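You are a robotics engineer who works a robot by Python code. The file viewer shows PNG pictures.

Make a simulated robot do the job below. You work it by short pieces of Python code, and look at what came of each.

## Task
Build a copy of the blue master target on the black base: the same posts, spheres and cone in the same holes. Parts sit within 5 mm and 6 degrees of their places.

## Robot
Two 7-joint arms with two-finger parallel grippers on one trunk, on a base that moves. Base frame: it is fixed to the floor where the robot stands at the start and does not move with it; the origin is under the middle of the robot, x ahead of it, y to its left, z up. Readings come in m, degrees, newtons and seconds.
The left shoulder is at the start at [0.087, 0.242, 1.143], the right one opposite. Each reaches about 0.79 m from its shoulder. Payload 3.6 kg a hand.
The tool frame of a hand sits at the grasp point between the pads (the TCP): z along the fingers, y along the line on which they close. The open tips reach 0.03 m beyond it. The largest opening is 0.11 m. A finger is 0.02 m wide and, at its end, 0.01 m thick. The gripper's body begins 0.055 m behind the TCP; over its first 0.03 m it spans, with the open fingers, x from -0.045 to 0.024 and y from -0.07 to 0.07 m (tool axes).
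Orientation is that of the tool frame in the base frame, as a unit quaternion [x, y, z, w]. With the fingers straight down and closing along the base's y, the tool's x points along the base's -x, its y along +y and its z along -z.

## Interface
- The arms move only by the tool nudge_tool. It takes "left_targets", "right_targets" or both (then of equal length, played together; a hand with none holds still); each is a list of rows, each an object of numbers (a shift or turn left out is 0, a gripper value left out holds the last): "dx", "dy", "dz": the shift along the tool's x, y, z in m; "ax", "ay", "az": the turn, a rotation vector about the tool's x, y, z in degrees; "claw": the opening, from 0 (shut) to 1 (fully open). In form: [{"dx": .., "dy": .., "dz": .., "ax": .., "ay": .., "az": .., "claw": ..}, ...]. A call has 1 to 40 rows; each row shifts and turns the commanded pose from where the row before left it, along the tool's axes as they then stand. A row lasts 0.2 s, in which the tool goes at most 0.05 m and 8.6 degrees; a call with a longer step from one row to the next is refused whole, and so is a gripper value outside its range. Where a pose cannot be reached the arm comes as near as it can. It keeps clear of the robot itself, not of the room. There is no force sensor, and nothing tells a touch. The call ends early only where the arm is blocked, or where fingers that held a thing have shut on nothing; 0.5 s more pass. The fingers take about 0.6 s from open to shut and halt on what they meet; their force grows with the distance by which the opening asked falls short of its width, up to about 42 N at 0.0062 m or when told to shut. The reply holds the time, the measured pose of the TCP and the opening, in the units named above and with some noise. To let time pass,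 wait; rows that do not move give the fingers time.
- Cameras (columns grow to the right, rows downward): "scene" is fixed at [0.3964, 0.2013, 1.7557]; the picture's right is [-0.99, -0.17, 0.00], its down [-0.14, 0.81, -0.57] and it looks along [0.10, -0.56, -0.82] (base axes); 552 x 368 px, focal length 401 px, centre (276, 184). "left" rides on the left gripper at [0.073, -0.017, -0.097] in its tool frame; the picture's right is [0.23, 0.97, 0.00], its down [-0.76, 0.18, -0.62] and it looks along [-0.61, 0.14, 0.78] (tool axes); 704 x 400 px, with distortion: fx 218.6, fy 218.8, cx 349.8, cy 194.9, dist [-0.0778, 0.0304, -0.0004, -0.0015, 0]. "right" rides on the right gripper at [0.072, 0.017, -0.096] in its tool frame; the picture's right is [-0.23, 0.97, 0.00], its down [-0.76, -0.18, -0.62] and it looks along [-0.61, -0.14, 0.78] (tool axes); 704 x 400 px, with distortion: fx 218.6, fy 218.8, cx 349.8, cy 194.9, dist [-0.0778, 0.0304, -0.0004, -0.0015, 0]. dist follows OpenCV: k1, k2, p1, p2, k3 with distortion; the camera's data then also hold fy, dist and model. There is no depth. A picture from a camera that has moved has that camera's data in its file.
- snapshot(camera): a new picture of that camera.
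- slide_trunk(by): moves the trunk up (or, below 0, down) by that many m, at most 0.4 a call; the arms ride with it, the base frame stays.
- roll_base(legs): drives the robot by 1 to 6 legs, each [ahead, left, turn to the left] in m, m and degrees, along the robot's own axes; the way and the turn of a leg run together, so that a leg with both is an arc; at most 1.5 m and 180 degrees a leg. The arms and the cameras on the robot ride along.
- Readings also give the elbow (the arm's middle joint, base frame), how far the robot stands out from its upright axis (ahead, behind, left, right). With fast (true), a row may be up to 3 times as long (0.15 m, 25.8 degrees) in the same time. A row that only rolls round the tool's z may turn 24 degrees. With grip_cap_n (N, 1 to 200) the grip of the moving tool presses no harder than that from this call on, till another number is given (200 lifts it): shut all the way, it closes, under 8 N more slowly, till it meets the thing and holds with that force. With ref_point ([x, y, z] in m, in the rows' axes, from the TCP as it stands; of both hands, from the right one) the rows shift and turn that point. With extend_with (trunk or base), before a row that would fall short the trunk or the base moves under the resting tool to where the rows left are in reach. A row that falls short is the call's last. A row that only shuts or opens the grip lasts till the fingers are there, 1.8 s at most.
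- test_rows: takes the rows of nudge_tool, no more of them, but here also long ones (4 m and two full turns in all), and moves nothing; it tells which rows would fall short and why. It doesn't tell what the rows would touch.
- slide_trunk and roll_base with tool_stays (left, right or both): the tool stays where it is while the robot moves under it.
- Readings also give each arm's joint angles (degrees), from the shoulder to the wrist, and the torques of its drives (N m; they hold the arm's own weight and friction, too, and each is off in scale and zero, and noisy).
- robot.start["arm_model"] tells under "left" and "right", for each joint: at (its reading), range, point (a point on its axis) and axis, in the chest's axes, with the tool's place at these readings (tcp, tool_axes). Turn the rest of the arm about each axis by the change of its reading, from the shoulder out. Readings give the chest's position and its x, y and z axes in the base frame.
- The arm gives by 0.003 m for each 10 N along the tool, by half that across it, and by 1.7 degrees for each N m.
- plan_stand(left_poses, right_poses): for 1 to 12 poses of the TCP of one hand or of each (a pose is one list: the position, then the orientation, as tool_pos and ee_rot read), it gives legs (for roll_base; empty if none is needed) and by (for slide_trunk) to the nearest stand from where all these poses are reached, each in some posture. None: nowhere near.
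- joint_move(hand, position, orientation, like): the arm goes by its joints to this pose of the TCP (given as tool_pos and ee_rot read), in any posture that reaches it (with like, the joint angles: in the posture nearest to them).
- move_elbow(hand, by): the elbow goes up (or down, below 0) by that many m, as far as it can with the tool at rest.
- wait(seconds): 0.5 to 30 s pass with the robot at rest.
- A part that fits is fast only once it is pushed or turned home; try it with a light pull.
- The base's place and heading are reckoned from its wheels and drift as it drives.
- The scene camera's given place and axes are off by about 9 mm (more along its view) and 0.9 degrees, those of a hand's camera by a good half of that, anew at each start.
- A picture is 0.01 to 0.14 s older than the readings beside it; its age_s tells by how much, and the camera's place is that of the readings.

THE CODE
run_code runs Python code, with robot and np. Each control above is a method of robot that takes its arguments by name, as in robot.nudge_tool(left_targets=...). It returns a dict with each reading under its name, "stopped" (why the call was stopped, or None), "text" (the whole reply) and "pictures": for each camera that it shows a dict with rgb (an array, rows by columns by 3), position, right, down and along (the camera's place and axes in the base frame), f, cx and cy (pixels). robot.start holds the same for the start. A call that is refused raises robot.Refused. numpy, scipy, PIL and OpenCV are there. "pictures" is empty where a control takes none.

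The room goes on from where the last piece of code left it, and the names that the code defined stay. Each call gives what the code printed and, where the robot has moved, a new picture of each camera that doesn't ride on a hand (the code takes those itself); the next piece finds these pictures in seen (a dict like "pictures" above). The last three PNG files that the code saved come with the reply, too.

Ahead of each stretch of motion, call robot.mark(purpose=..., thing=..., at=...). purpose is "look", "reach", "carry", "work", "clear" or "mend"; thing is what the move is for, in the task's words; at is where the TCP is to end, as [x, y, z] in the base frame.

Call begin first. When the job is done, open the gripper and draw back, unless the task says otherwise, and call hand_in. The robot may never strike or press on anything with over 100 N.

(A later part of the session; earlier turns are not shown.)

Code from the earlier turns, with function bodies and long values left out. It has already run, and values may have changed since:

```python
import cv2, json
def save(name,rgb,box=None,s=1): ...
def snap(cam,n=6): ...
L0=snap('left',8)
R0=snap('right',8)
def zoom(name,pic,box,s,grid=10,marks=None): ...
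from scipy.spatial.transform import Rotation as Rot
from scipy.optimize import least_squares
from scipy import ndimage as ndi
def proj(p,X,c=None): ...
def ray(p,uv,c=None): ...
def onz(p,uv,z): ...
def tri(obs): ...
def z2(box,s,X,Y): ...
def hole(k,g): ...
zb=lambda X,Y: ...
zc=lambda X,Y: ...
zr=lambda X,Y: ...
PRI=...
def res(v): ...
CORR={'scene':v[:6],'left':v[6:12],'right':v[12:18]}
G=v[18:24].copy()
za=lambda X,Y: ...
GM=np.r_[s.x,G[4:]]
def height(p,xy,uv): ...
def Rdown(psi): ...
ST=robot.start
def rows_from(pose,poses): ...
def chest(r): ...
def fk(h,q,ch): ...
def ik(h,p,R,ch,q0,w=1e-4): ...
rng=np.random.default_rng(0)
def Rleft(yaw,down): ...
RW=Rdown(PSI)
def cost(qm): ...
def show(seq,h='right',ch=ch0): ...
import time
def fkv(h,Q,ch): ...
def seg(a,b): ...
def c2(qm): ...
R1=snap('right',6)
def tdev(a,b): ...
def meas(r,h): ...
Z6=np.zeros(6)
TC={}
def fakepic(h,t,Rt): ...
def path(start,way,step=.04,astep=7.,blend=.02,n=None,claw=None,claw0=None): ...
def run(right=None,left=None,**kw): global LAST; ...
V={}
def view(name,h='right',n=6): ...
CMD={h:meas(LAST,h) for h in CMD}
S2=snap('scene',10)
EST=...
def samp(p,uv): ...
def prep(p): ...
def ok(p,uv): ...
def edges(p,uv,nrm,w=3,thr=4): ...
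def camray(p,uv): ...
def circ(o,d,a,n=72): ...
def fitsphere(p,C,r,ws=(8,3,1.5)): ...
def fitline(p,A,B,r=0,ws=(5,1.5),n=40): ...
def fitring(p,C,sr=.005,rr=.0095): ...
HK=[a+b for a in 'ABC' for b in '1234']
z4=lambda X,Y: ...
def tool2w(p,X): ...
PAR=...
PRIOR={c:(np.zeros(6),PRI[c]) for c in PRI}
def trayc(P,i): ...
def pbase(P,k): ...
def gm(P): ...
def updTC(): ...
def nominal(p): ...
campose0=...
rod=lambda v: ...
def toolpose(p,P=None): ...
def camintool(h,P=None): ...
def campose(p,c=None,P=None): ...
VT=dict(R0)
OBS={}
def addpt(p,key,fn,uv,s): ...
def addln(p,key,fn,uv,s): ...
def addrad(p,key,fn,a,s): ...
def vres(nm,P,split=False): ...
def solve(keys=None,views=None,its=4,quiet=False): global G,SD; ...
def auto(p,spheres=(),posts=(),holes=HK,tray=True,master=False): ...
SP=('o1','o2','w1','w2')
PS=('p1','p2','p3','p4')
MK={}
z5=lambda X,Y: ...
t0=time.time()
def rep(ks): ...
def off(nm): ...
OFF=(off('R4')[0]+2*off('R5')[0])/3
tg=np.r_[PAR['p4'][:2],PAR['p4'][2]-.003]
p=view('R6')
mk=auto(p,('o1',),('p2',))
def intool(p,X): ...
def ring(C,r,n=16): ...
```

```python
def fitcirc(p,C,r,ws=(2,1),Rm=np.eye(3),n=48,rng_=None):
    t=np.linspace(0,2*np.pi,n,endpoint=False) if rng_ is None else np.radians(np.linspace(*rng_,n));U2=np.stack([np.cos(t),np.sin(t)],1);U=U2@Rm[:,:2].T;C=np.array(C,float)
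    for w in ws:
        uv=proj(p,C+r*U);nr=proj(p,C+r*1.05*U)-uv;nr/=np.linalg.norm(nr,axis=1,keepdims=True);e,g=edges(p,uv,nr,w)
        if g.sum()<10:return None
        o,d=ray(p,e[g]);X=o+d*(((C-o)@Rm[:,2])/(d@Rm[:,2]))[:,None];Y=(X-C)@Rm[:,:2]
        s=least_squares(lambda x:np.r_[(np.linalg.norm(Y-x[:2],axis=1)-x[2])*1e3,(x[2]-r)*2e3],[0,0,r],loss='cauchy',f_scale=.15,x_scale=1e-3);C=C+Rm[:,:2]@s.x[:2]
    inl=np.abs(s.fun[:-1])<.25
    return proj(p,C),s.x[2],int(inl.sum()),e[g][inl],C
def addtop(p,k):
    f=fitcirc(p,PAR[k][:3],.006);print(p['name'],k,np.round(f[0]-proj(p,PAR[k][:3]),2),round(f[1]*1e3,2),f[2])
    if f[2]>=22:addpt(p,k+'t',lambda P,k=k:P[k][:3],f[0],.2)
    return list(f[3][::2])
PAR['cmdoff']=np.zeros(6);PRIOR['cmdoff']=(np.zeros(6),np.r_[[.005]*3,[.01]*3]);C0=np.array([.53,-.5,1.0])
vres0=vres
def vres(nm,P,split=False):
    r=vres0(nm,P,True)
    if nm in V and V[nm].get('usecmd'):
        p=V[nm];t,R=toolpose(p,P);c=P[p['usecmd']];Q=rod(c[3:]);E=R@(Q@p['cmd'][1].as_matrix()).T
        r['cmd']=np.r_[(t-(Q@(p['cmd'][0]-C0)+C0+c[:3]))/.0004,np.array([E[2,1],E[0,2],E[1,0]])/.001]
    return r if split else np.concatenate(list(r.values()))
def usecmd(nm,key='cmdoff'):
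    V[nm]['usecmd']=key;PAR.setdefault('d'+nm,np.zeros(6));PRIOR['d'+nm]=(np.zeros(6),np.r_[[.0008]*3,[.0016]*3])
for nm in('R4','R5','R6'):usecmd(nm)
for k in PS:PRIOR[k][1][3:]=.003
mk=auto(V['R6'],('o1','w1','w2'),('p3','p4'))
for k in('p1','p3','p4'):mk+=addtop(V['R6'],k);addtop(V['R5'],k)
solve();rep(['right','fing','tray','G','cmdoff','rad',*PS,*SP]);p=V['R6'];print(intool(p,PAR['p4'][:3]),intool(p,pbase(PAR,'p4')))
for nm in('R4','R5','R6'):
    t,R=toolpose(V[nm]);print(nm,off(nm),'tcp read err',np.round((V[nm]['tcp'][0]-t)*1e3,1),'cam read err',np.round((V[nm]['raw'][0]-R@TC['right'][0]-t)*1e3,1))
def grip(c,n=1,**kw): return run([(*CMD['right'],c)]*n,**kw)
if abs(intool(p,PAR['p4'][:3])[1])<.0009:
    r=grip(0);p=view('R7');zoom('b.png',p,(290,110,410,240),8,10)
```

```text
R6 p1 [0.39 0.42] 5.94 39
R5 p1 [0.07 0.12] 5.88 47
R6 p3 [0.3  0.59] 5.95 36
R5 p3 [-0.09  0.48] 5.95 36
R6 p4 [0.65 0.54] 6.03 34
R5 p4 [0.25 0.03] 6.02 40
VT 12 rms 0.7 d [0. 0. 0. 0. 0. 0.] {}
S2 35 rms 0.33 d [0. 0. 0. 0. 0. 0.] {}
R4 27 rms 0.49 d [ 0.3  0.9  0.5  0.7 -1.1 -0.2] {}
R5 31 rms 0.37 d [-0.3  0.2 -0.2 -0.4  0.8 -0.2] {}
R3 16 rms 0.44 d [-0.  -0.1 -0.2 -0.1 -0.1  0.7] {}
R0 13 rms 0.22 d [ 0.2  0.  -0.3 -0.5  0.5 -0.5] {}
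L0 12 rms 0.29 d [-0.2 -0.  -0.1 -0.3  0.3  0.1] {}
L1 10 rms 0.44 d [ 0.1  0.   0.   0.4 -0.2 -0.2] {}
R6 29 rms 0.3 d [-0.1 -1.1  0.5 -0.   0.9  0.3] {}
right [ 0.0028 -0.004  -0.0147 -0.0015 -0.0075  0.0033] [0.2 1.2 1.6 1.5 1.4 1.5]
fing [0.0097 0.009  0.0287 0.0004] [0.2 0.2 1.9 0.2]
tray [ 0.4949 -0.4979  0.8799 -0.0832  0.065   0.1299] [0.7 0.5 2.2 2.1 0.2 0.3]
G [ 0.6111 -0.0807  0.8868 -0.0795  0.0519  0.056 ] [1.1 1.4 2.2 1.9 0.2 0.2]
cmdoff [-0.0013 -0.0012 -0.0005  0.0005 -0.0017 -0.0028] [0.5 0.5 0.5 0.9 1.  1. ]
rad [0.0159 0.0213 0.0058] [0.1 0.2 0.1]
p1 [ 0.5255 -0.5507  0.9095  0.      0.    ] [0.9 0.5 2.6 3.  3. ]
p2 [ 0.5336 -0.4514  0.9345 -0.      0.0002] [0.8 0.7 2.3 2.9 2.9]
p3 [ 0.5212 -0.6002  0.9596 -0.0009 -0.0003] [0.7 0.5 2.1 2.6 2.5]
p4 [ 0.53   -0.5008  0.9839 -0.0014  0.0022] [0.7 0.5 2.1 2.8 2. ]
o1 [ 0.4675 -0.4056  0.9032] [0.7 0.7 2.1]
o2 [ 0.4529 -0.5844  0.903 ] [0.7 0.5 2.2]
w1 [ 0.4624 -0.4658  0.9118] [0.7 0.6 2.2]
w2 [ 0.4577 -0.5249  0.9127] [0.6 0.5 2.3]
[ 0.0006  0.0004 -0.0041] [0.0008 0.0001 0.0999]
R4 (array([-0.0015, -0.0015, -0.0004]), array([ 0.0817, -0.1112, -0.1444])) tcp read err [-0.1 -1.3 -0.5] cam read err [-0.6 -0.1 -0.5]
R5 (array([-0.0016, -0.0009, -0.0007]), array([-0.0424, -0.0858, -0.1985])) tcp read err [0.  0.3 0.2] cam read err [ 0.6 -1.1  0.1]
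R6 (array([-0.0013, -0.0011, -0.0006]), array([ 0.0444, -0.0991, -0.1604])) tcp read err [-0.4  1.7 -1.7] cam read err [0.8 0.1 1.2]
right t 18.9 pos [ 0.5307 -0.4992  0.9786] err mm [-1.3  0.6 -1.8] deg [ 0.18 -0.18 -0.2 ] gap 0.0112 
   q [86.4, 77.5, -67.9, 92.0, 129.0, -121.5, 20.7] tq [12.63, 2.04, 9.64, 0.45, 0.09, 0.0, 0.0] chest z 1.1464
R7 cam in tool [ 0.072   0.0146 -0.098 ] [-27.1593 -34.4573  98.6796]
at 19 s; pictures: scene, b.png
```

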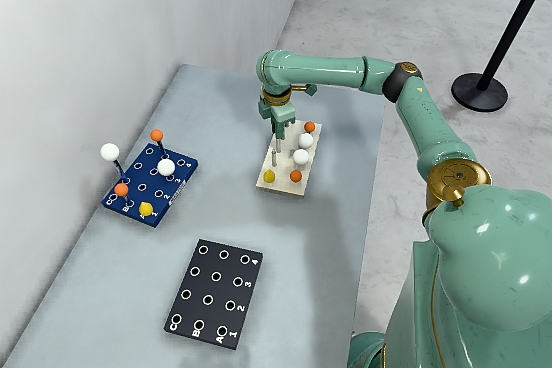

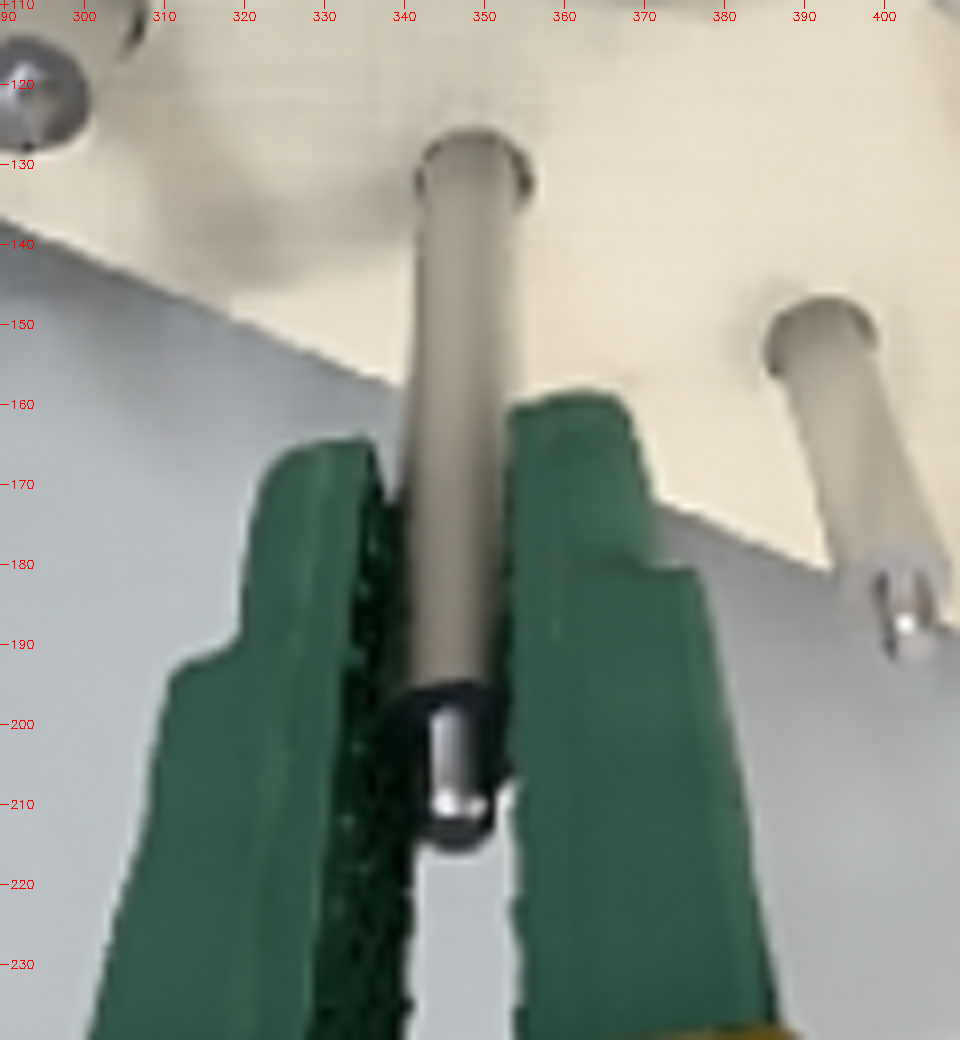

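```python
usecmd('R7');auto(V['R7'],('o1','w1','w2'),('p3','p2'));addtop(V['R7'],'p3');addtop(V['R7'],'p1')
PRIOR['G']=(np.r_[G[:4],.052,.056],np.r_[1,1,1,1,5e-5,5e-5]);solve(quiet=True)
def tocmd(X,key='cmdoff'):
    c=PAR[key];return rod(c[3:]).T@(np.asarray(X)-C0-c[:3])+C0
c=CMD['right'][0];H=hole('C2',G);tg=np.r_[H[:2],H[2]+.135]
w=path(CMD['right'],[(c+[0,0,.045],RW),([.62,-.45,1.035],RW),(tocmd(tg)+[0,-.03,.012],RW),(tocmd(tg),RW)],blend=.02)
w=[(c+[0,0,.004],RW,None)]+w
print(np.array([x[0] for x in w]));t=robot.test_rows(right_targets=rows_from(CMD['right'],w))['text'];print(t)
if t.startswith('every'):
    robot.mark(purpose='carry',thing='longest post',at=[float(H[0]),float(H[1]),float(H[2]+.095)])
    r=run(w);p=view('R8');usecmd('R8');pl=view('L4','left')
    mk=auto(p,tray=False);solve();rep(['right','fing','G','cmdoff']);print(off('R8'),intool(p,hole('C2',G)))
    zoom('a.png',p,(200,0,520,240),4,20,mk);zoom('b.png',p,(310,90,390,160),12,10);zoom('c.png',pl['rgb'][::-1,::-1],(250,140,430,330),6,0)
```

```text
R7 p3 [2.38 0.63] 5.92 36
R7 p1 [1.36 0.62] 5.89 38
[[ 0.532  -0.4998  0.9844]
 [ 0.532  -0.4998  0.9937]
 [ 0.5355 -0.4978  1.0195]
 [ 0.5664 -0.4803  1.0291]
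 [ 0.5994 -0.4616  1.0328]
 [ 0.622  -0.4329  1.0349]
 [ 0.6268 -0.3952  1.0348]
 [ 0.6315 -0.3574  1.0346]
 [ 0.6361 -0.3197  1.0345]
 [ 0.6408 -0.2819  1.0343]
 [ 0.6455 -0.2441  1.0342]
 [ 0.6502 -0.2064  1.034 ]
 [ 0.6548 -0.1686  1.0339]
 [ 0.6595 -0.1308  1.0337]
 [ 0.6641 -0.0931  1.0332]
 [ 0.6652 -0.0674  1.0265]
 [ 0.6652 -0.0551  1.0215]]
every row is in reach
right t 22.9 pos [ 0.6639 -0.0561  1.0217] err mm [-1.3 -1.   0.2] deg [ 0.18 -0.18 -0.2 ] gap 0.0112 
   q [104.3, 8.8, -82.1, 60.3, 131.4, -122.9, 59.4] tq [21.92, 0.15, 8.61, 0.91, 0.1, 0.08, -0.03] chest z 1.1469
R8 cam in tool [ 0.0713  0.0157 -0.0964] [-27.2006 -34.5248  98.7285]
L4 cam in tool [ 0.0722 -0.0177 -0.0971] [-32.5498 -25.6639  73.7331]
VT 12 rms 0.71 d [0. 0. 0. 0. 0. 0.] {}
S2 35 rms 0.34 d [0. 0. 0. 0. 0. 0.] {}
R4 27 rms 0.49 d [ 0.2  1.   0.5  0.9 -1.5 -0.2] {}
R5 31 rms 0.41 d [-0.3  0.4 -0.3 -0.3  0.4 -0.2] {}
R3 16 rms 0.44 d [-0.1 -0.  -0.1  0.2  0.   0.8] {}
R0 13 rms 0.23 d [ 0.2  0.1 -0.3 -0.3  0.4 -0.5] {}
L0 12 rms 0.27 d [-0.2 -0.  -0.1 -0.4  0.3  0.1] {}
L1 10 rms 0.44 d [ 0.1  0.1  0.1  0.5 -0.2 -0.2] {}
R6 29 rms 0.3 d [-0.1 -0.9  0.4  0.2  0.5  0.2] {}
R7 26 rms 0.27 d [-0.2 -0.9  0.4  0.3  0.1  0.2] {}
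R8 11 rms 0.31 d [ 0.4  0.  -0.2 -0.2  0.4  1. ] {}
right [ 0.0029 -0.0038 -0.015  -0.001  -0.0082  0.0037] [0.2 1.2 1.6 1.2 0.9 0.8]
fing [0.0097 0.009  0.0285 0.0004] [0.2 0.2 1.9 0.2]
G [ 0.6115 -0.0806  0.8868 -0.0806  0.052   0.056 ] [0.6 0.5 1.9 1.1 0.  0. ]
cmdoff [-0.0013 -0.0009 -0.0004  0.001  -0.0023 -0.0027] [0.4 0.4 0.4 0.7 0.8 0.7]
(array([-0.0003, -0.0011,  0.0005]), array([ 0.0638, -0.1427, -0.1514])) [ 0.0001 -0.0008  0.1352]
at 23 s; pictures: scene, a.png, b.png, c.png
```

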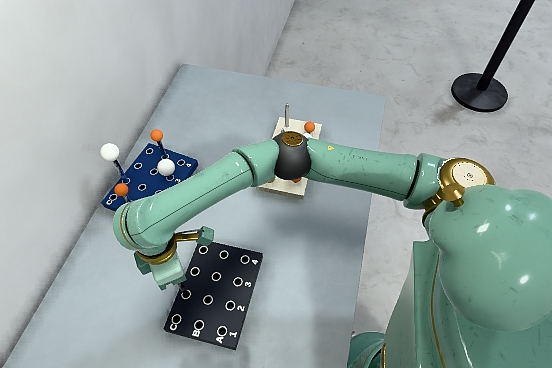

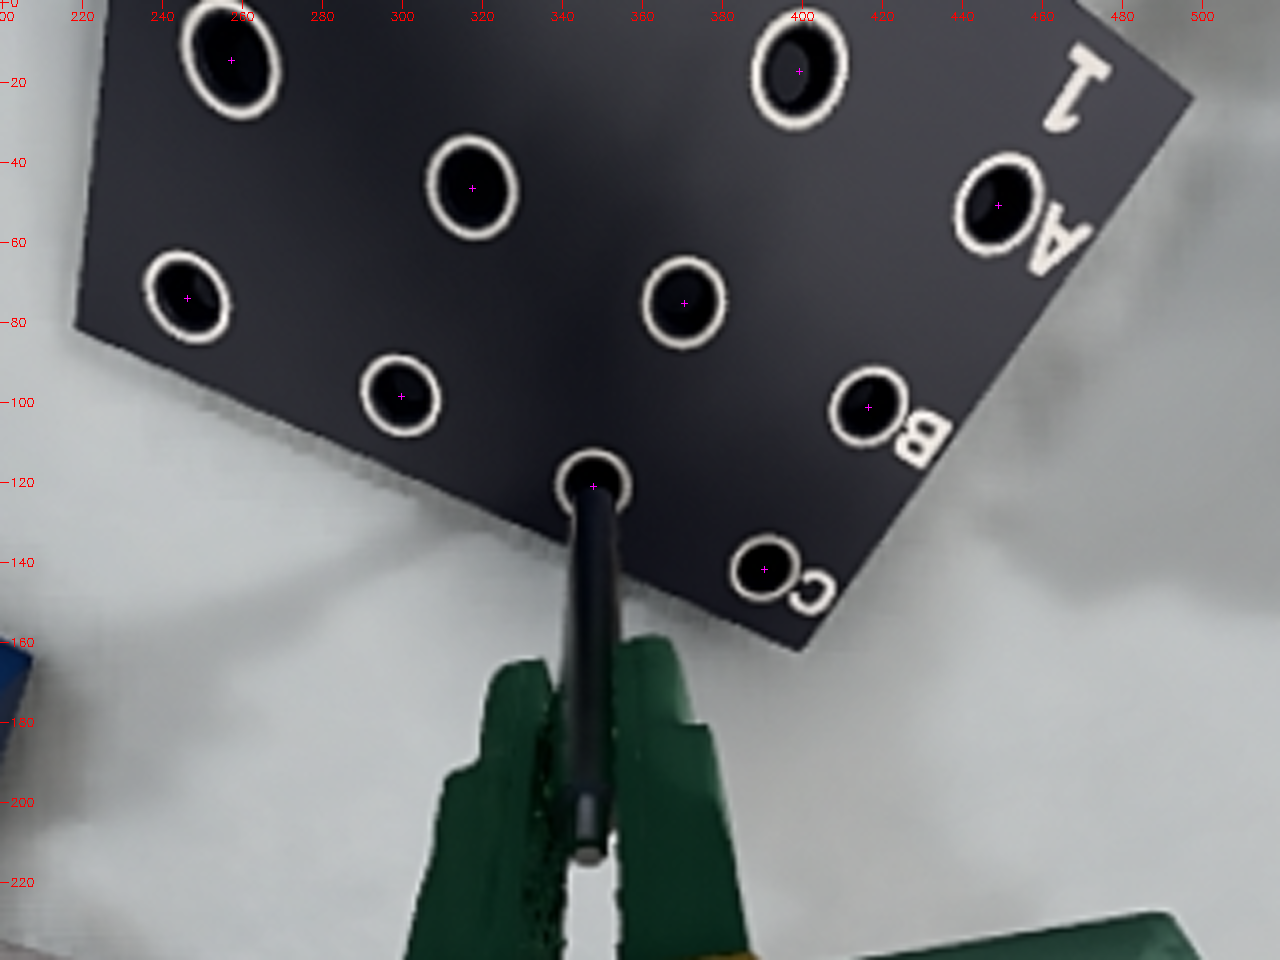

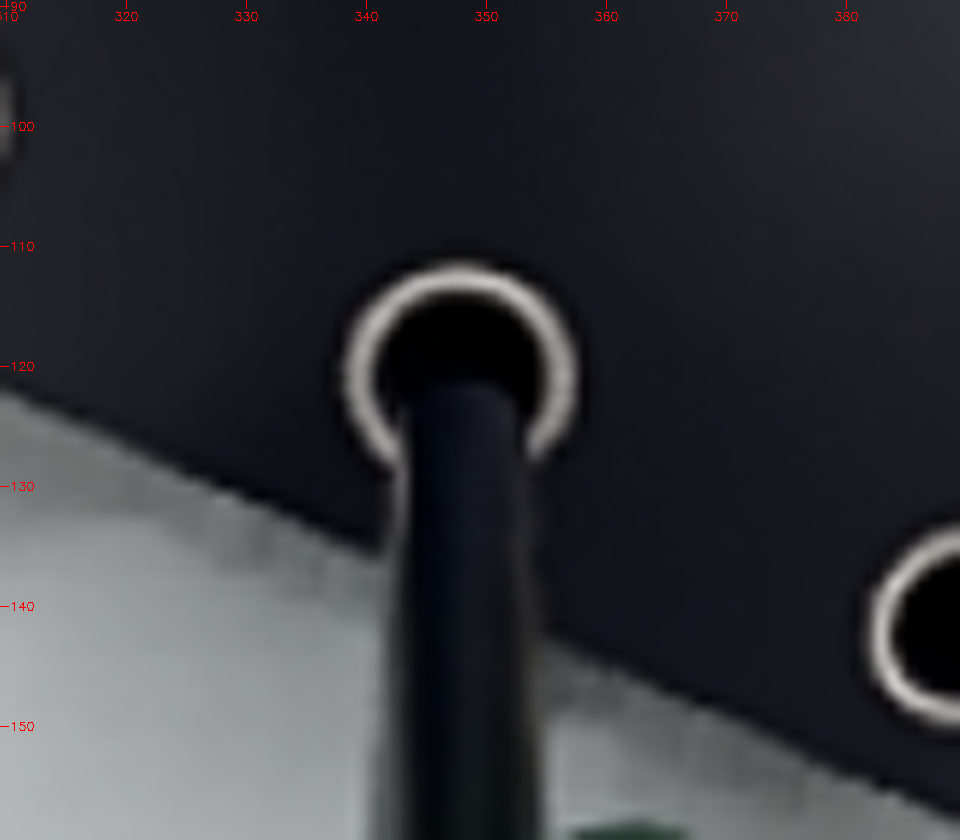

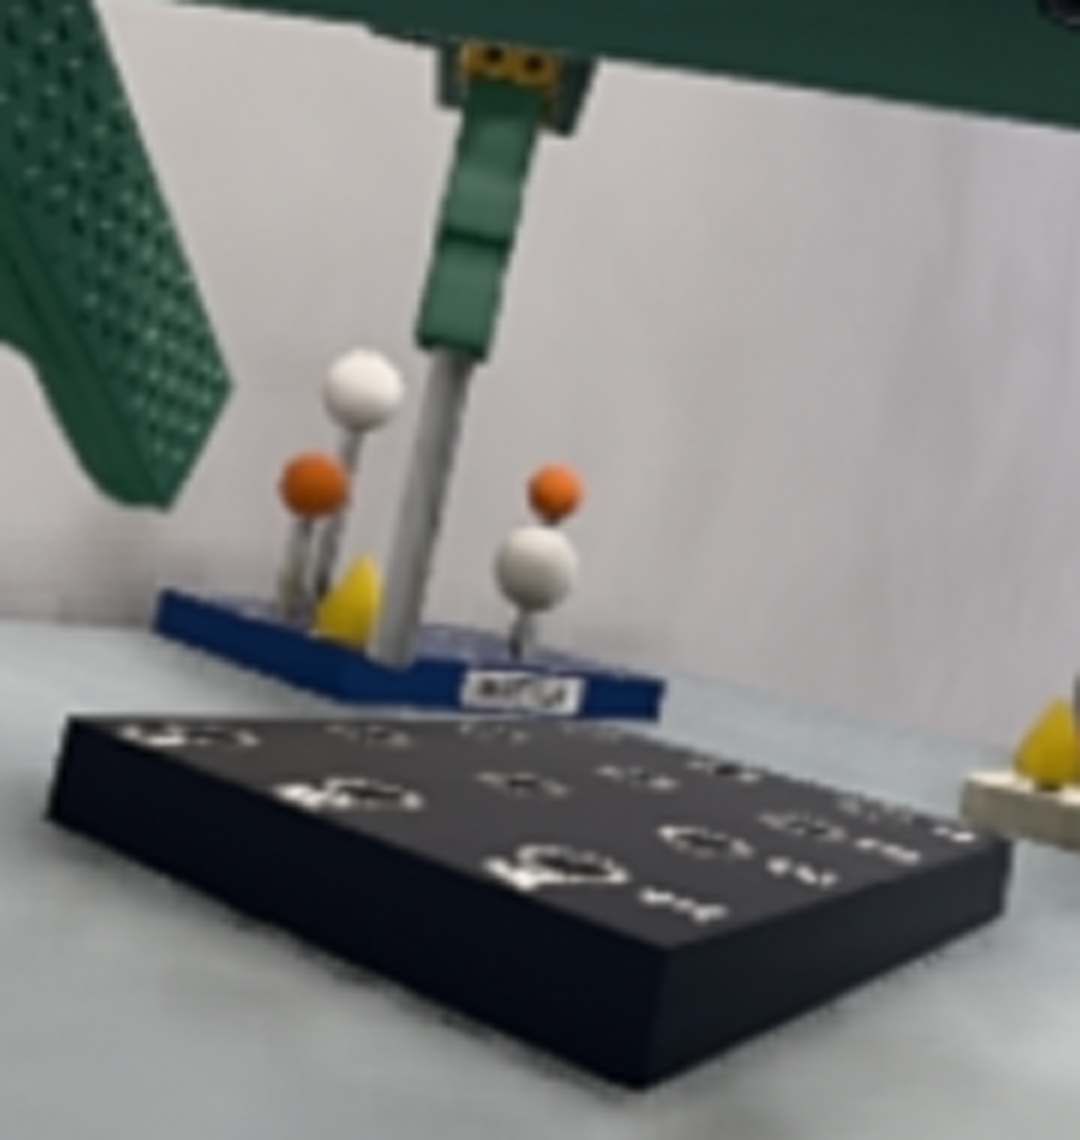

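```python
def g2w(P,a,b,c=0):
    g=P['G'];cs,sn=np.cos(g[3]),np.sin(g[3]);return np.array([g[0]+cs*a-sn*b,g[1]+sn*a+cs*b,g[2]+c])
def w2g(X):g=PAR['G'];return (np.asarray(X)-g[:3])@rod([0,0,g[3]])
cs=[w2g(onz(V['R8'],z5(*c),G[2])) for c in((74,328),(801,653),(1195,96))];print(cs)
PAR['bo']=np.array([cs[2][0],cs[0][0],cs[0][1],cs[1][1],.024])
def bc(P,i,low=0):
    b=P['bo'];a,c=[(0,2),(1,2),(1,3),(0,3)][i%4];return g2w(P,b[a],b[c],-low*b[4])
def outline(p,L,ws=(3,1.2),n=40):
    mk=[]
    for a,b in L:
        f=fitline(p,bc(PAR,*a),bc(PAR,*b),ws=ws,n=n)
        if f and f[1]>=12:addln(p,'bo'+str((a,b)),lambda P,a=a,b=b:(bc(P,*a),bc(P,*b),0),f[0],.2);mk+=list(f[2][::3])
    return mk
outline(V['R8'],[((i,0),(i+1,0)) for i in range(4)]);outline(S2,[((0,0),(1,0)),((1,0),(2,0))])
pl=V['L4'];fl=lambda X,Y:(703-(250+X/6-.5),399-(140+Y/6-.5))
for key,uv in {(2,0):(70,715),(2,1):(47,819),(3,0):(667,950),(3,1):(645,1091),(0,0):(1012,838),(0,1):(1005,912)}.items():addpt(pl,'c'+str(key),lambda P,key=key:bc(P,*key),fl(*uv),.4)
PAR['mh']=np.array([.123,.046,.0904,.0653]);MS=('C2','A3','B4','B1')
solve(quiet=True)
mk=outline(pl,[((1,0),(2,0)),((2,0),(3,0)),((3,0),(0,0)),((0,0),(1,0)),((2,0),(2,1)),((0,0),(0,1)),((2,1),(3,1)),((3,1),(0,1))],ws=(2,1))
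for q in(pl,S2):
  for i,k in enumerate(MS):
    fn=lambda P,i=i,k=k:hole(k,gm(P))+[0,0,P['mh'][i]];f=fitsphere(q,fn(PAR),PAR['rad'][int(i<2)],ws=(3,1.5))
    if f and f[2]>=25:addpt(q,'ms'+k,fn,f[0],.2)
solve();rep(['left','right','fing','G','bo','mh','tray'])
def axisfit(p,uv,r=.006,x=0):
    o,R=camintool('right');d=R@camray(p,uv);u=o[:2]/np.linalg.norm(o[:2]);t=(x+r*u[0]-o[0])/d[0];return o+t*d-np.r_[r*u,0]
p=V['R8'];B=axisfit(p,(348.1,121.2),x=.0008);print('bottom in tool',B,'hole in tool',intool(p,hole('C2',G)))
def t2w(p,X):t,R=toolpose(p);return t+np.asarray(X)@R.T
def zoomL(name,pl,box,s,marks):zoom(name,pl['rgb'][::-1,::-1],box,s,0,[(703-m[0],399-m[1]) for m in marks])
def sides(pl,A,B,r):
    o,_=campose(pl);N=np.cross(A-o,B-o);N/=np.linalg.norm(N);return [proj(pl,A+t*(B-A)+s*r*N) for t in np.linspace(0,1,6) for s in(-1,1)]
mk+=sides(pl,t2w(p,B),t2w(p,[.0006,-.0002,.03]),.006)+list(proj(pl,ring(hole('C2',G),.0094,8)))+[proj(pl,t2w(p,[a,.016,PAR['fing'][2]])) for a in(-.01,.01)]
zoomL('c.png',pl,(255,185,365,325),8,mk)
```

```text
[array([ 0.0712, -0.1095,  0.    ]), array([0.0711, 0.1096, 0.    ]), array([-0.0879,  0.1093,  0.    ])]
VT 12 rms 0.71 d [0. 0. 0. 0. 0. 0.] {}
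S2 41 rms 0.36 d [0. 0. 0. 0. 0. 0.] {}
R4 27 rms 0.49 d [ 0.2  1.   0.5  0.9 -1.5 -0.2] {}
R5 31 rms 0.41 d [-0.3  0.4 -0.3 -0.3  0.4 -0.2] {}
R3 16 rms 0.44 d [-0.2  0.  -0.1  0.1  0.1  0.8] {}
R0 13 rms 0.23 d [ 0.2  0.1 -0.3 -0.4  0.4 -0.4] {}
L0 12 rms 0.29 d [-0.2 -0.1 -0.  -0.5  0.2  0.1] {}
L1 10 rms 0.44 d [ 0.  -0.   0.   0.3 -0.2 -0.2] {}
R6 29 rms 0.3 d [-0.1 -0.9  0.4  0.1  0.5  0.2] {}
R7 26 rms 0.27 d [-0.2 -0.9  0.4  0.2  0.2  0.2] {}
R8 14 rms 0.3 d [ 0.4  0.2 -0.3 -0.1  0.4  1. ] {}
L4 18 rms 0.59 d [ 0.2  0.   0.   0.3 -0.1  0.2] {}
left [ 0.0021 -0.002  -0.0068  0.0041  0.0002  0.0036] [1.  1.3 0.9 1.4 1.7 1.3]
right [ 0.0029 -0.0041 -0.0146 -0.001  -0.0081  0.0036] [0.2 0.8 0.9 1.2 0.9 0.8]
fing [0.0097 0.009  0.0291 0.0004] [0.2 0.2 1.4 0.2]
G [ 0.6114 -0.0805  0.8862 -0.0804  0.052   0.056 ] [0.5 0.5 1.1 1.  0.  0. ]
bo [-0.0885  0.0715 -0.1094  0.1096  0.0234] [0.8 0.2 0.2 0.2 0.2]
mh [0.1224 0.0465 0.0897 0.0651] [0.6 0.6 0.6 0.6]
tray [ 0.4949 -0.4978  0.8794 -0.0839  0.065   0.1299] [0.5 0.4 1.2 1.4 0.1 0.2]
bottom in tool [ 0.0008 -0.0004  0.1174] hole in tool [ 0.0002 -0.0008  0.1358]
at 23 s; pictures: c.png
```

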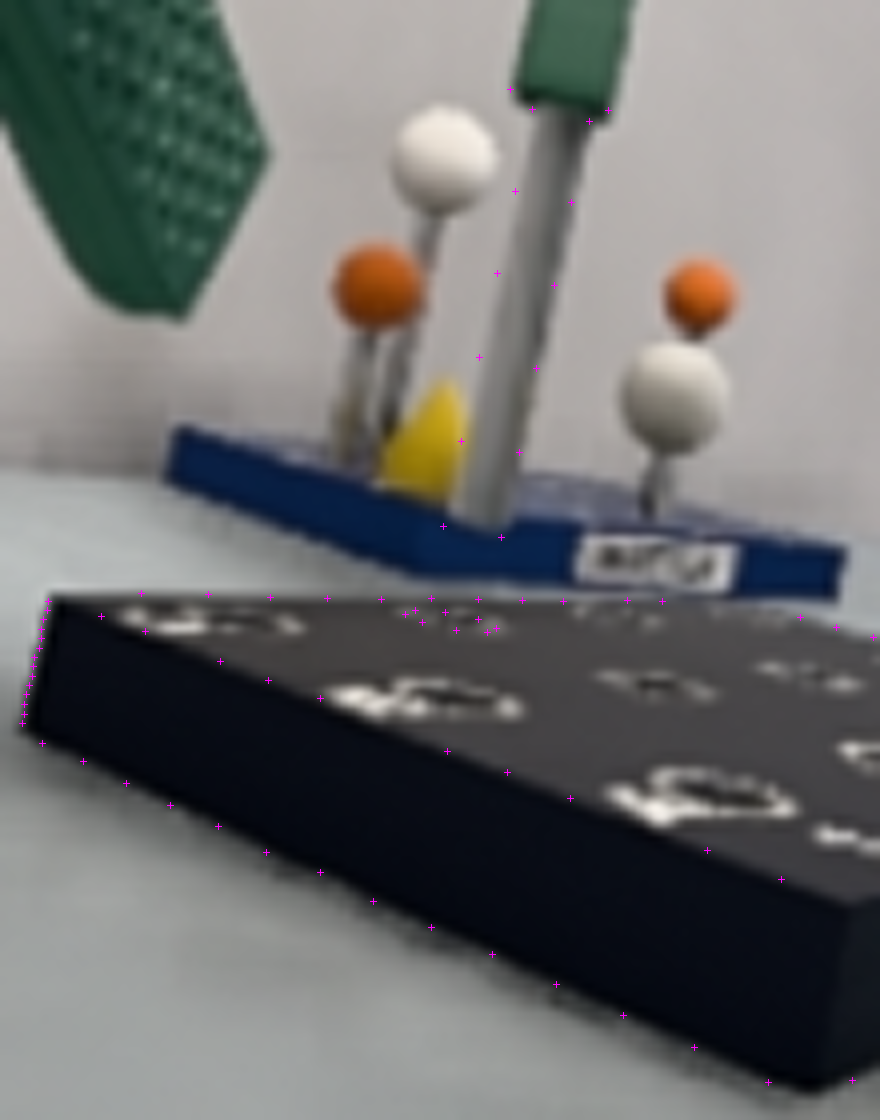

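```python
def loc(name,holes=HK,tray=False,spheres=(),free=False):
    p=view(name)
    if free:PAR['d'+name]=np.zeros(6);PRIOR['d'+name]=(np.zeros(6),np.r_[[.001]*3,[.0016]*3])
    else:usecmd(name,CK)
    p['mk']=auto(p,spheres,holes=holes,tray=tray);solve(['d'+name],[name]);print('  true-cmd',np.round(off(name)[0]*1e3,2),np.round(off(name)[1],2),'tcp',toolpose(p)[0]);return p
CK='cmdoff'
p=V['R8'];B=np.array([.0016,-.0002,.115]);d=hole('C2',G)-t2w(p,B);print(d)
c=CMD['right'][0];top=c+d
robot.mark(purpose='carry',thing='longest post',at=list(map(float,top-[0,0,.02])))
r=run([(top+[0,0,z],RW,None) for z in(.012,.005,.001,-.003,-.007,-.011)])
p=loc('R9',free=True);pl=view('L5','left');print(intool(p,hole('C2',G)))
zoom('b.png',p,(300,100,400,230),8,10);zoomL('c.png',pl,(255,185,365,325),8,[])
```

```text
[ 0.0016  0.0003 -0.0208]
right t 24.3 pos [ 0.6648 -0.0539  0.9898] err mm [-1.9  0.9  0. ] deg [-0.22 -0.07 -0.09] gap 0.0113 
   q [100.8, 8.8, -82.3, 60.7, 126.8, -119.7, 57.6] tq [22.74, -1.25, 8.54, 1.11, 0.35, 0.24, 0.07] chest z 1.1469
R9 cam in tool [ 0.0719  0.0154 -0.0963] [-27.277  -34.5528  98.8287]
R9 9 rms 0.28 d [ 0.8 -0.8 -0.1  0.1 -0.7  0.4] {}
  true-cmd [-0.75 -0.35  0.42] [-0.27 -0.1  -0.12] tcp [ 0.666  -0.0551  0.9902]
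L5 cam in tool [ 0.0721 -0.0177 -0.0971] [-32.5405 -25.655   73.7346]
[ 0.0012 -0.0005  0.104 ]
at 24 s; pictures: scene, b.png, c.png
```

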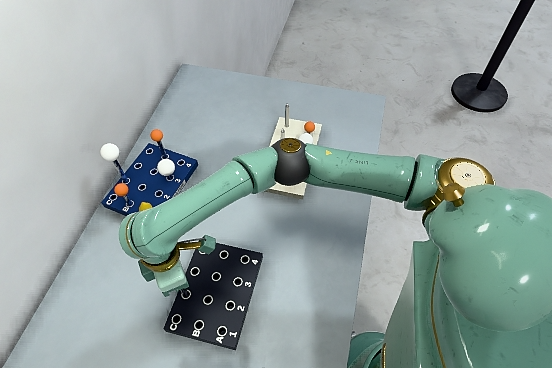

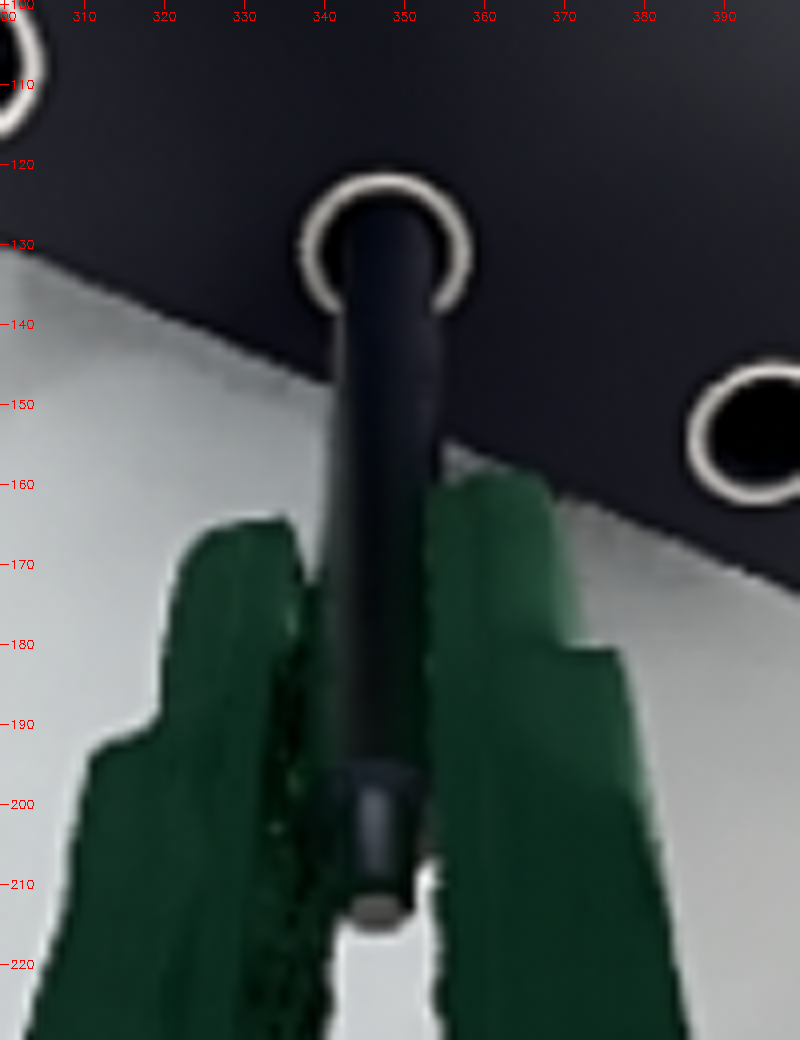

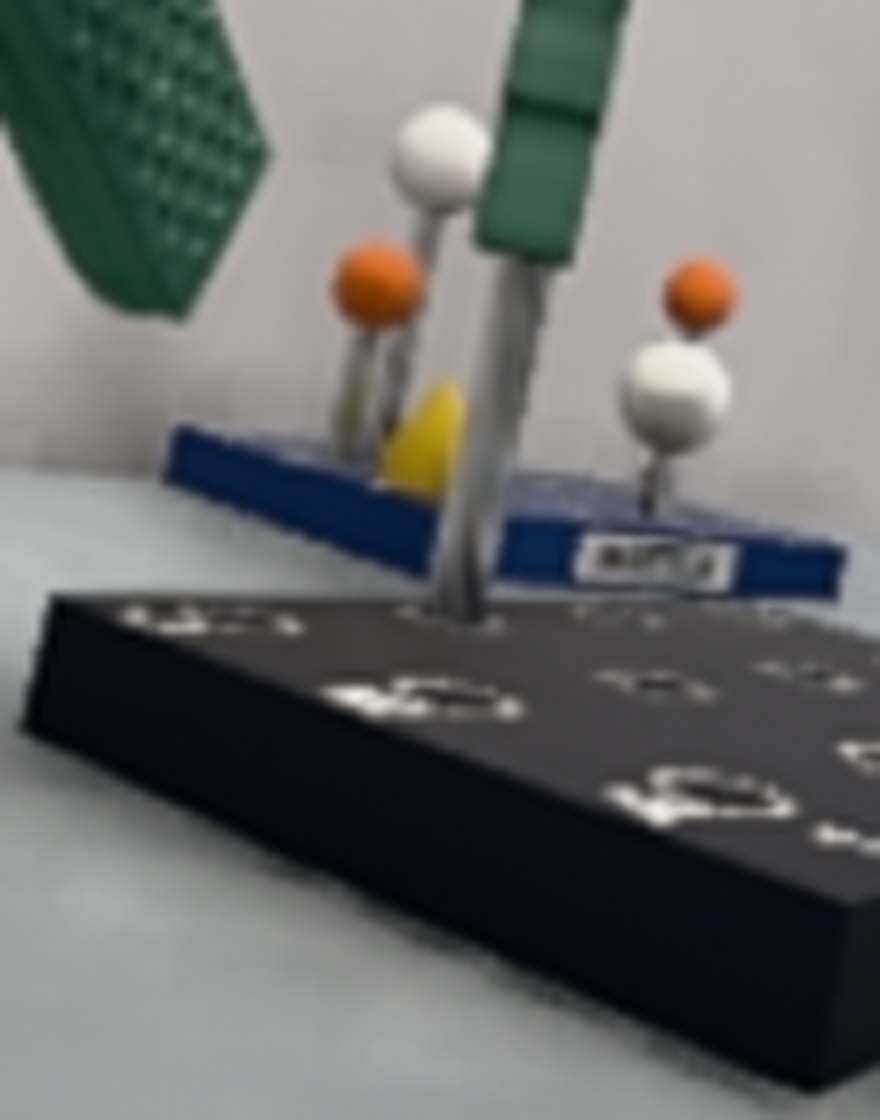

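```python
robot.mark(purpose='work',thing='longest post',at=list(map(float,top-[0,0,.02])))
top=top+[-.0002,-.0004,0]
r=run([(top+[0,0,z],RW,None) for z in(-.015,-.018,-.021)])
p=loc('R10',free=True);print('depth',.115-intool(p,hole('C2',G))[2])
if off('R10')[0][2]<.005 and not r['stopped']:
    r=run([(top+[0,0,z],RW,None) for z in(-.024,-.027)])
    p=loc('R11',free=True);print('depth',.115-intool(p,hole('C2',G))[2])
zoom('b.png',p,(300,100,400,230),8,10)
```

```text
right t 25.4 pos [ 0.666  -0.0541  0.982 ] err mm [-0.5  1.1  2.2] deg [-0.07 -0.14 -0.09] gap 0.0113 
   q [99.8, 9.0, -82.1, 60.9, 125.6, -118.7, 56.9] tq [18.87, -0.96, 5.96, 0.94, 0.15, 0.19, -0.01] chest z 1.1465
R10 cam in tool [ 0.0731  0.0163 -0.0962] [-27.4442 -34.4388  98.8772]
R10 8 rms 0.36 d [ 0.4 -1.2 -0.  -0.1 -0.7  0.2] {}
  true-cmd [-0.31 -0.42  2.73] [-0.06 -0.14 -0.13] tcp [ 0.6662 -0.0556  0.9825]
depth 0.018697744079123585
right t 26.0 pos [ 0.6646 -0.0548  0.9831] err mm [-1.9  0.4  9.3] deg [-0.15 -0.29 -0.09] gap 0.0113 
   q [99.7, 8.9, -82.2, 60.9, 125.2, -118.5, 56.9] tq [10.74, -0.7, 2.53, 0.83, 0.22, 0.44, -0.04] chest z 1.1479
R11 cam in tool [ 0.0716  0.0168 -0.0944] [-27.4338 -34.6232  98.7412]
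R11 8 rms 0.36 d [ 0.8 -0.6 -0.4 -0.2 -0.9  0.1] {}
  true-cmd [-0.88 -0.07  8.71] [-0.17 -0.39 -0.1 ] tcp [ 0.6657 -0.0552  0.9825]
depth 0.018718331626425194
at 26 s; pictures: scene, b.png
```

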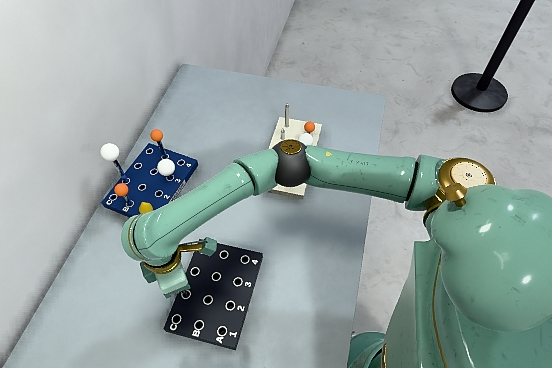

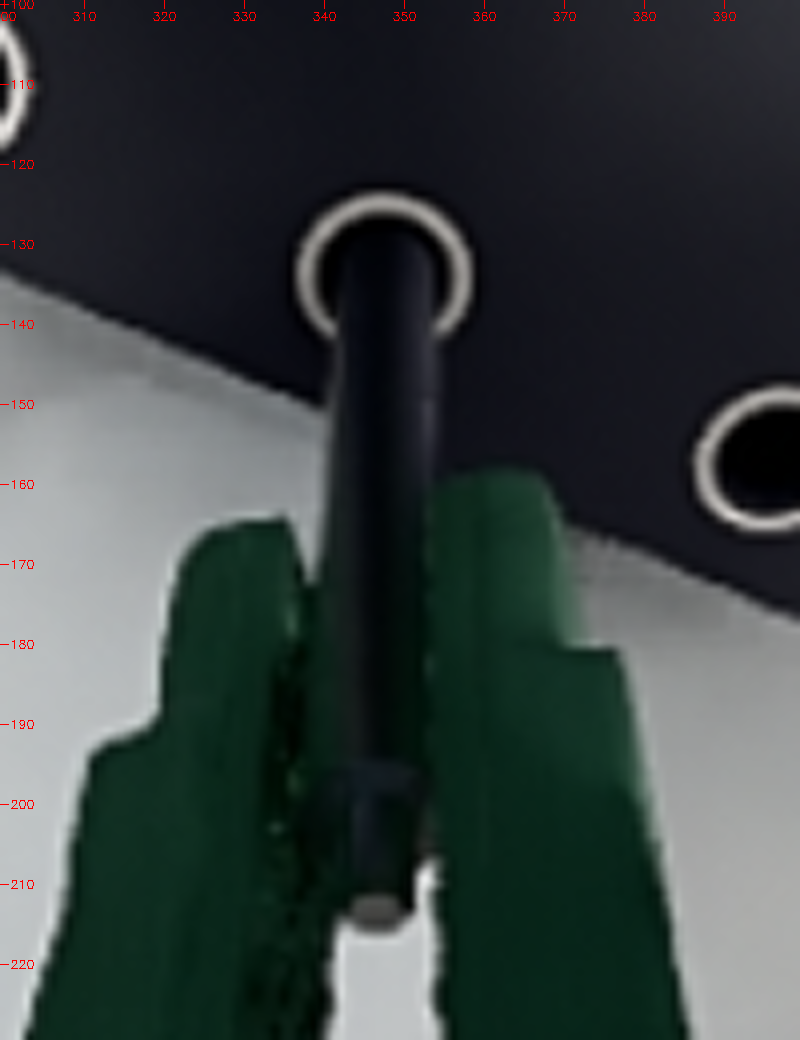

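```python
robot.mark(purpose='work',thing='longest post',at=list(map(float,top-[0,0,.017])))
r=run([(top+[0,0,z],RW,None) for z in(-.021,-.0168)])
p=loc('R12',free=True);print('depth',.115-intool(p,hole('C2',G))[2])
zoom('b.png',p,(300,100,400,230),8,10)
```

```text
right t 26.7 pos [ 0.6645 -0.0542  0.9837] err mm [-2.   1.  -0.3] deg [-0.11 -0.03 -0.09] gap 0.0113 
   q [100.0, 9.2, -82.2, 61.5, 125.7, -118.7, 57.4] tq [22.07, -0.55, 8.69, 0.77, 0.19, 0.09, -0.03] chest z 1.1472
R12 cam in tool [ 0.073   0.0151 -0.0954] [-27.6111 -34.6534  98.8196]
R12 9 rms 0.36 d [ 1.1 -0.6 -0.7 -0.1 -1.1  0.4] {}
  true-cmd [-0.76 -0.33 -0.75] [-0.05 -0.17 -0.11] tcp [ 0.6658 -0.0555  0.9832]
depth 0.017981934456111404
at 27 s; pictures: scene, b.png
```

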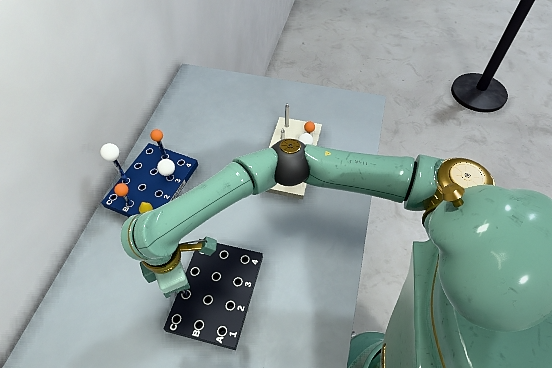

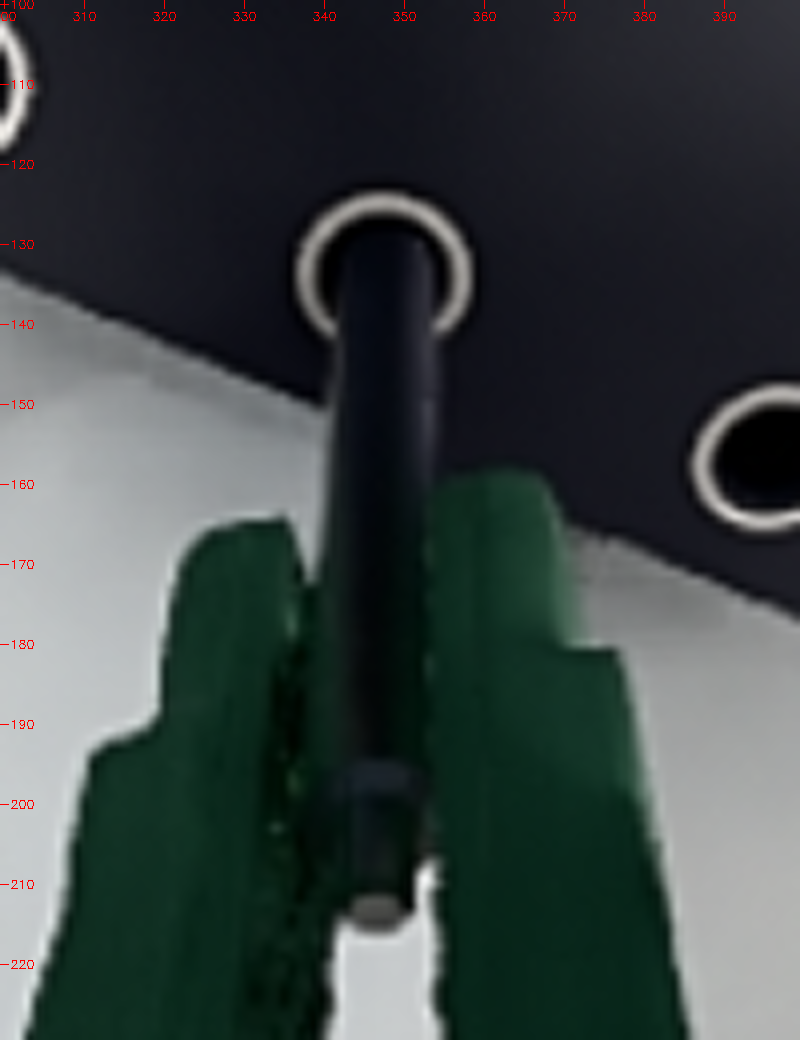

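```python
def relpose(a,b,roi_fn=None,z=None):
    """hand shift from view a to view b by direct alignment of the base's top face"""
    A,Bv=V[a],V[b];prep(A);prep(Bv)
    g=A['fl'].mean(2);gm_=ndi.gaussian_gradient_magnitude(g,1);vv,uu=np.nonzero((gm_>6)&~A['bad']&~Bv['bad']);uv=np.stack([uu,vv],1).astype(float)
    X=onz(A,uv,G[2]);dd=np.min([np.linalg.norm(X-hole(k,G),axis=1) for k in HK if k not in OCC],0);m=dd<.014;X=X[m];uv=uv[m]
    ga=ndi.gaussian_filter(g,.8);gb=ndi.spline_filter(ndi.gaussian_filter(Bv['fl'].mean(2),.8));Ia=ga[uv[:,1].astype(int),uv[:,0].astype(int)]
    key='d'+b;d0=PAR[key].copy()
    def f(x):
        PAR[key]=d0+x[:6]*1e-3;u=proj(Bv,X);return ndi.map_coordinates(gb,[u[:,1],u[:,0]],order=3,prefilter=False,mode='nearest')*(1+x[6])+x[7]-Ia
    s=least_squares(f,np.zeros(8),loss='soft_l1',f_scale=3,diff_step=None);f(s.x)
    ta,Ra=toolpose(A);tb,Rb=toolpose(Bv);PAR[key]=d0
    return np.round((tb-ta)*1e3,2),np.round(Rot.from_matrix(Rb@Ra.T).as_rotvec(degrees=True),2),np.round((Bv['cmd'][0]-A['cmd'][0])*1e3,2),round(float(np.std(s.fun)),1)
OCC=['C2']
for a,b in(('R8','R9'),('R9','R10'),('R10','R11'),('R11','R12'),('R10','R12'),('R9','R12')):print(a,b,relpose(a,b))
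```

```text
R8 R9 (array([  1.31,   0.69, -31.74]), array([-0.21,  0.09,  0.02]), array([  1.57,   0.32, -31.76]), 14.3)
R9 R10 (array([ 0.26, -0.37, -7.74]), array([ 0.17, -0.03, -0.  ]), array([ -0.2,  -0.4, -10. ]), 4.3)
R10 R11 (array([-0.63,  0.42, -0.02]), array([-0.17, -0.28,  0.01]), array([ 0.,  0., -6.]), 2.6)
R11 R12 (array([ 0.11, -0.33,  0.73]), array([ 0.17,  0.21, -0.  ]), array([ 0. ,  0. , 10.2]), 3.2)
R10 R12 (array([-0.53,  0.09,  0.71]), array([ 0.01, -0.08,  0.  ]), array([0. , 0. , 4.2]), 3.3)
R9 R12 (array([-0.27, -0.26, -7.03]), array([ 0.17, -0.11,  0.  ]), array([-0.2, -0.4, -5.8]), 4.3)
at 27 s; pictures: none, as the robot has not moved
```

```python
view('L6','left')
r=run([(top+[0,0,z],RW,None) for z in(-.0155,)])
p=loc('R13',free=True);print(relpose('R12','R13'));pl=view('L7','left')
d=(V['L7']['fl']-V['L6']['fl']);zoom('c.png',np.clip(128+3*d,0,255).astype(np.uint8)[::-1,::-1],(250,140,430,330),5,0)
```

```text
L6 cam in tool [ 0.0722 -0.0172 -0.0973] [-32.5291 -25.8311  73.6857]
right t 27.3 pos [ 0.6647 -0.0544  0.984 ] err mm [-1.8  0.8 -1.3] deg [-0.11 -0.03 -0.09] gap 0.0113 
   q [100.1, 9.2, -82.2, 61.4, 125.9, -118.8, 57.4] tq [22.33, -0.05, 8.55, 1.08, 0.12, 0.1, 0.01] chest z 1.1475
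R13 cam in tool [ 0.072   0.0165 -0.0959] [-27.5937 -34.6195  98.8256]
R13 8 rms 0.37 d [ 1.  -1.1  0.5 -0.2 -0.9  0.2] {}
  true-cmd [-0.71 -0.33 -0.3 ] [-0.06 -0.14 -0.13] tcp [ 0.6658 -0.0555  0.985 ]
(array([ 0.03, -0.07,  1.8 ]), array([ 0.02,  0.01, -0.  ]), array([0. , 0. , 1.3]), 3.6)
L7 cam in tool [ 0.0723 -0.0172 -0.0974] [-32.531  -25.8211  73.6852]
at 27 s; pictures: scene, c.png
```

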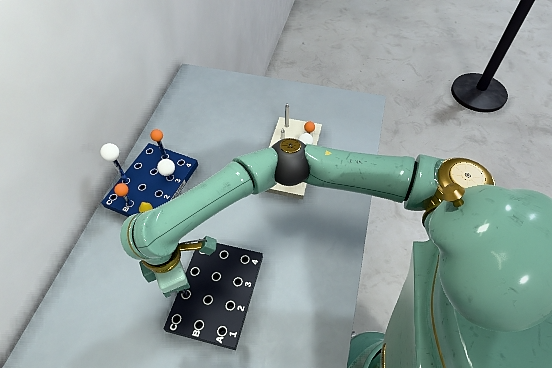

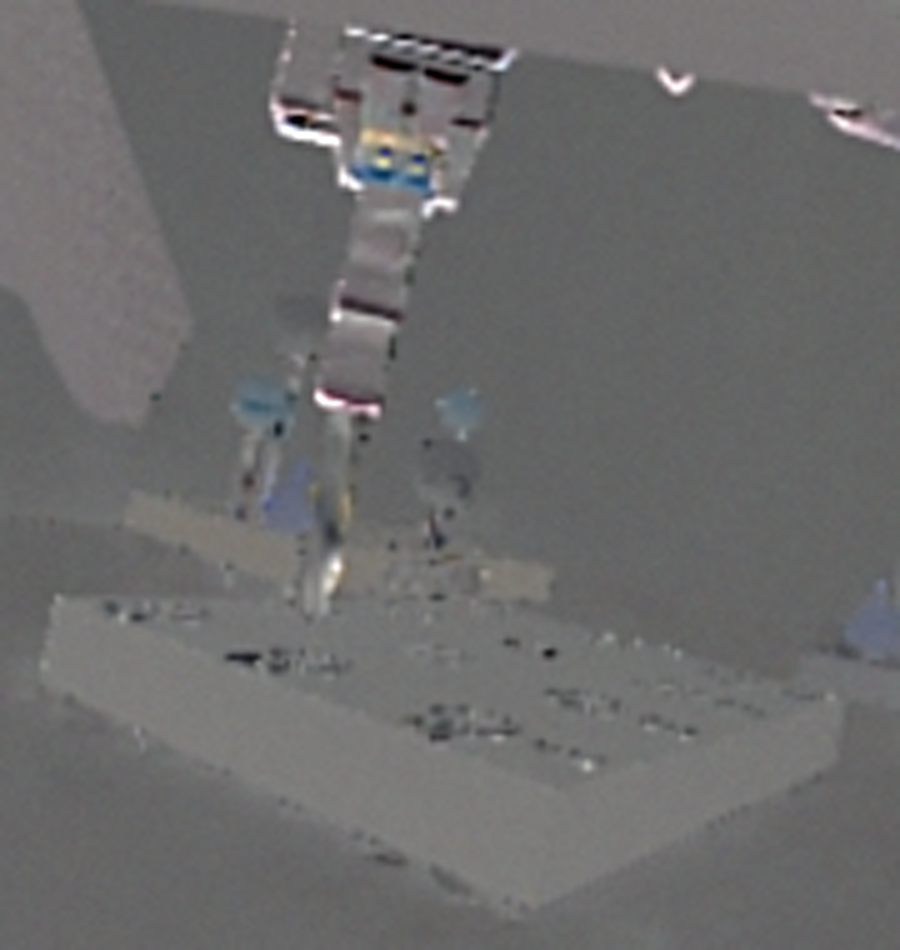

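```python
robot.mark(purpose='work',thing='longest post',at=list(map(float,top-[0,0,.0187])))
r=run([(top+[0,0,z],RW,None) for z in(-.006,.003,.003,-.004,-.012,-.018,-.024,-.029,-.032)])
p=loc('R14',free=True);print(relpose('R10','R14'))
r=run([(top+[0,0,z],RW,None) for z in(-.024,-.0178)])
p=loc('R15',free=True);print(relpose('R10','R15'))
zoom('b.png',p,(300,100,400,230),8,10)
```

```text
right t 29.3 pos [ 0.6635 -0.0556  0.9827] err mm [-3.  -0.4 13.9] deg [ 0.13 -0.8  -0.2 ] gap 0.0113 
   q [99.6, 9.4, -82.1, 61.7, 124.7, -118.0, 57.0] tq [5.83, -1.3, -1.11, 0.48, 0.62, 0.31, 0.01] chest z 1.148
R14 cam in tool [ 0.0704  0.0162 -0.0951] [-27.2926 -34.3785  98.7692]
R14 8 rms 0.41 d [ 0.5 -0.7 -0.3 -0.7 -0.9  1.2] {}
  true-cmd [-1.9  -0.93 13.66] [ 0.05 -0.78 -0.13] tcp [ 0.6646 -0.0561  0.9824]
(array([-1.58, -0.39, -0.08]), array([ 0.04, -0.63,  0.01]), array([  0.,   0., -11.]), 3.5)
right t 30.2 pos [ 0.6642 -0.054   0.9847] err mm [-2.3  1.2  1.7] deg [-0.04 -0.25 -0.2 ] gap 0.0113 
   q [100.0, 9.4, -82.2, 61.8, 125.7, -118.6, 57.4] tq [22.7, -1.05, 8.38, 1.17, 0.25, 0.04, 0.06] chest z 1.1475
R15 cam in tool [ 0.0725  0.015  -0.0947] [-27.4642 -34.4261  98.7188]
R15 8 rms 0.39 d [ 1.1 -1.3 -1.4  0.1 -0.9  0.6] {}
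  true-cmd [-1.   -0.73  0.22] [-0.02 -0.28 -0.14] tcp [ 0.6655 -0.0559  0.9832]
(array([-0.66, -0.36,  0.67]), array([ 0.05, -0.13, -0.01]), array([0. , 0. , 3.2]), 3.6)
at 30 s; pictures: scene, b.png
```

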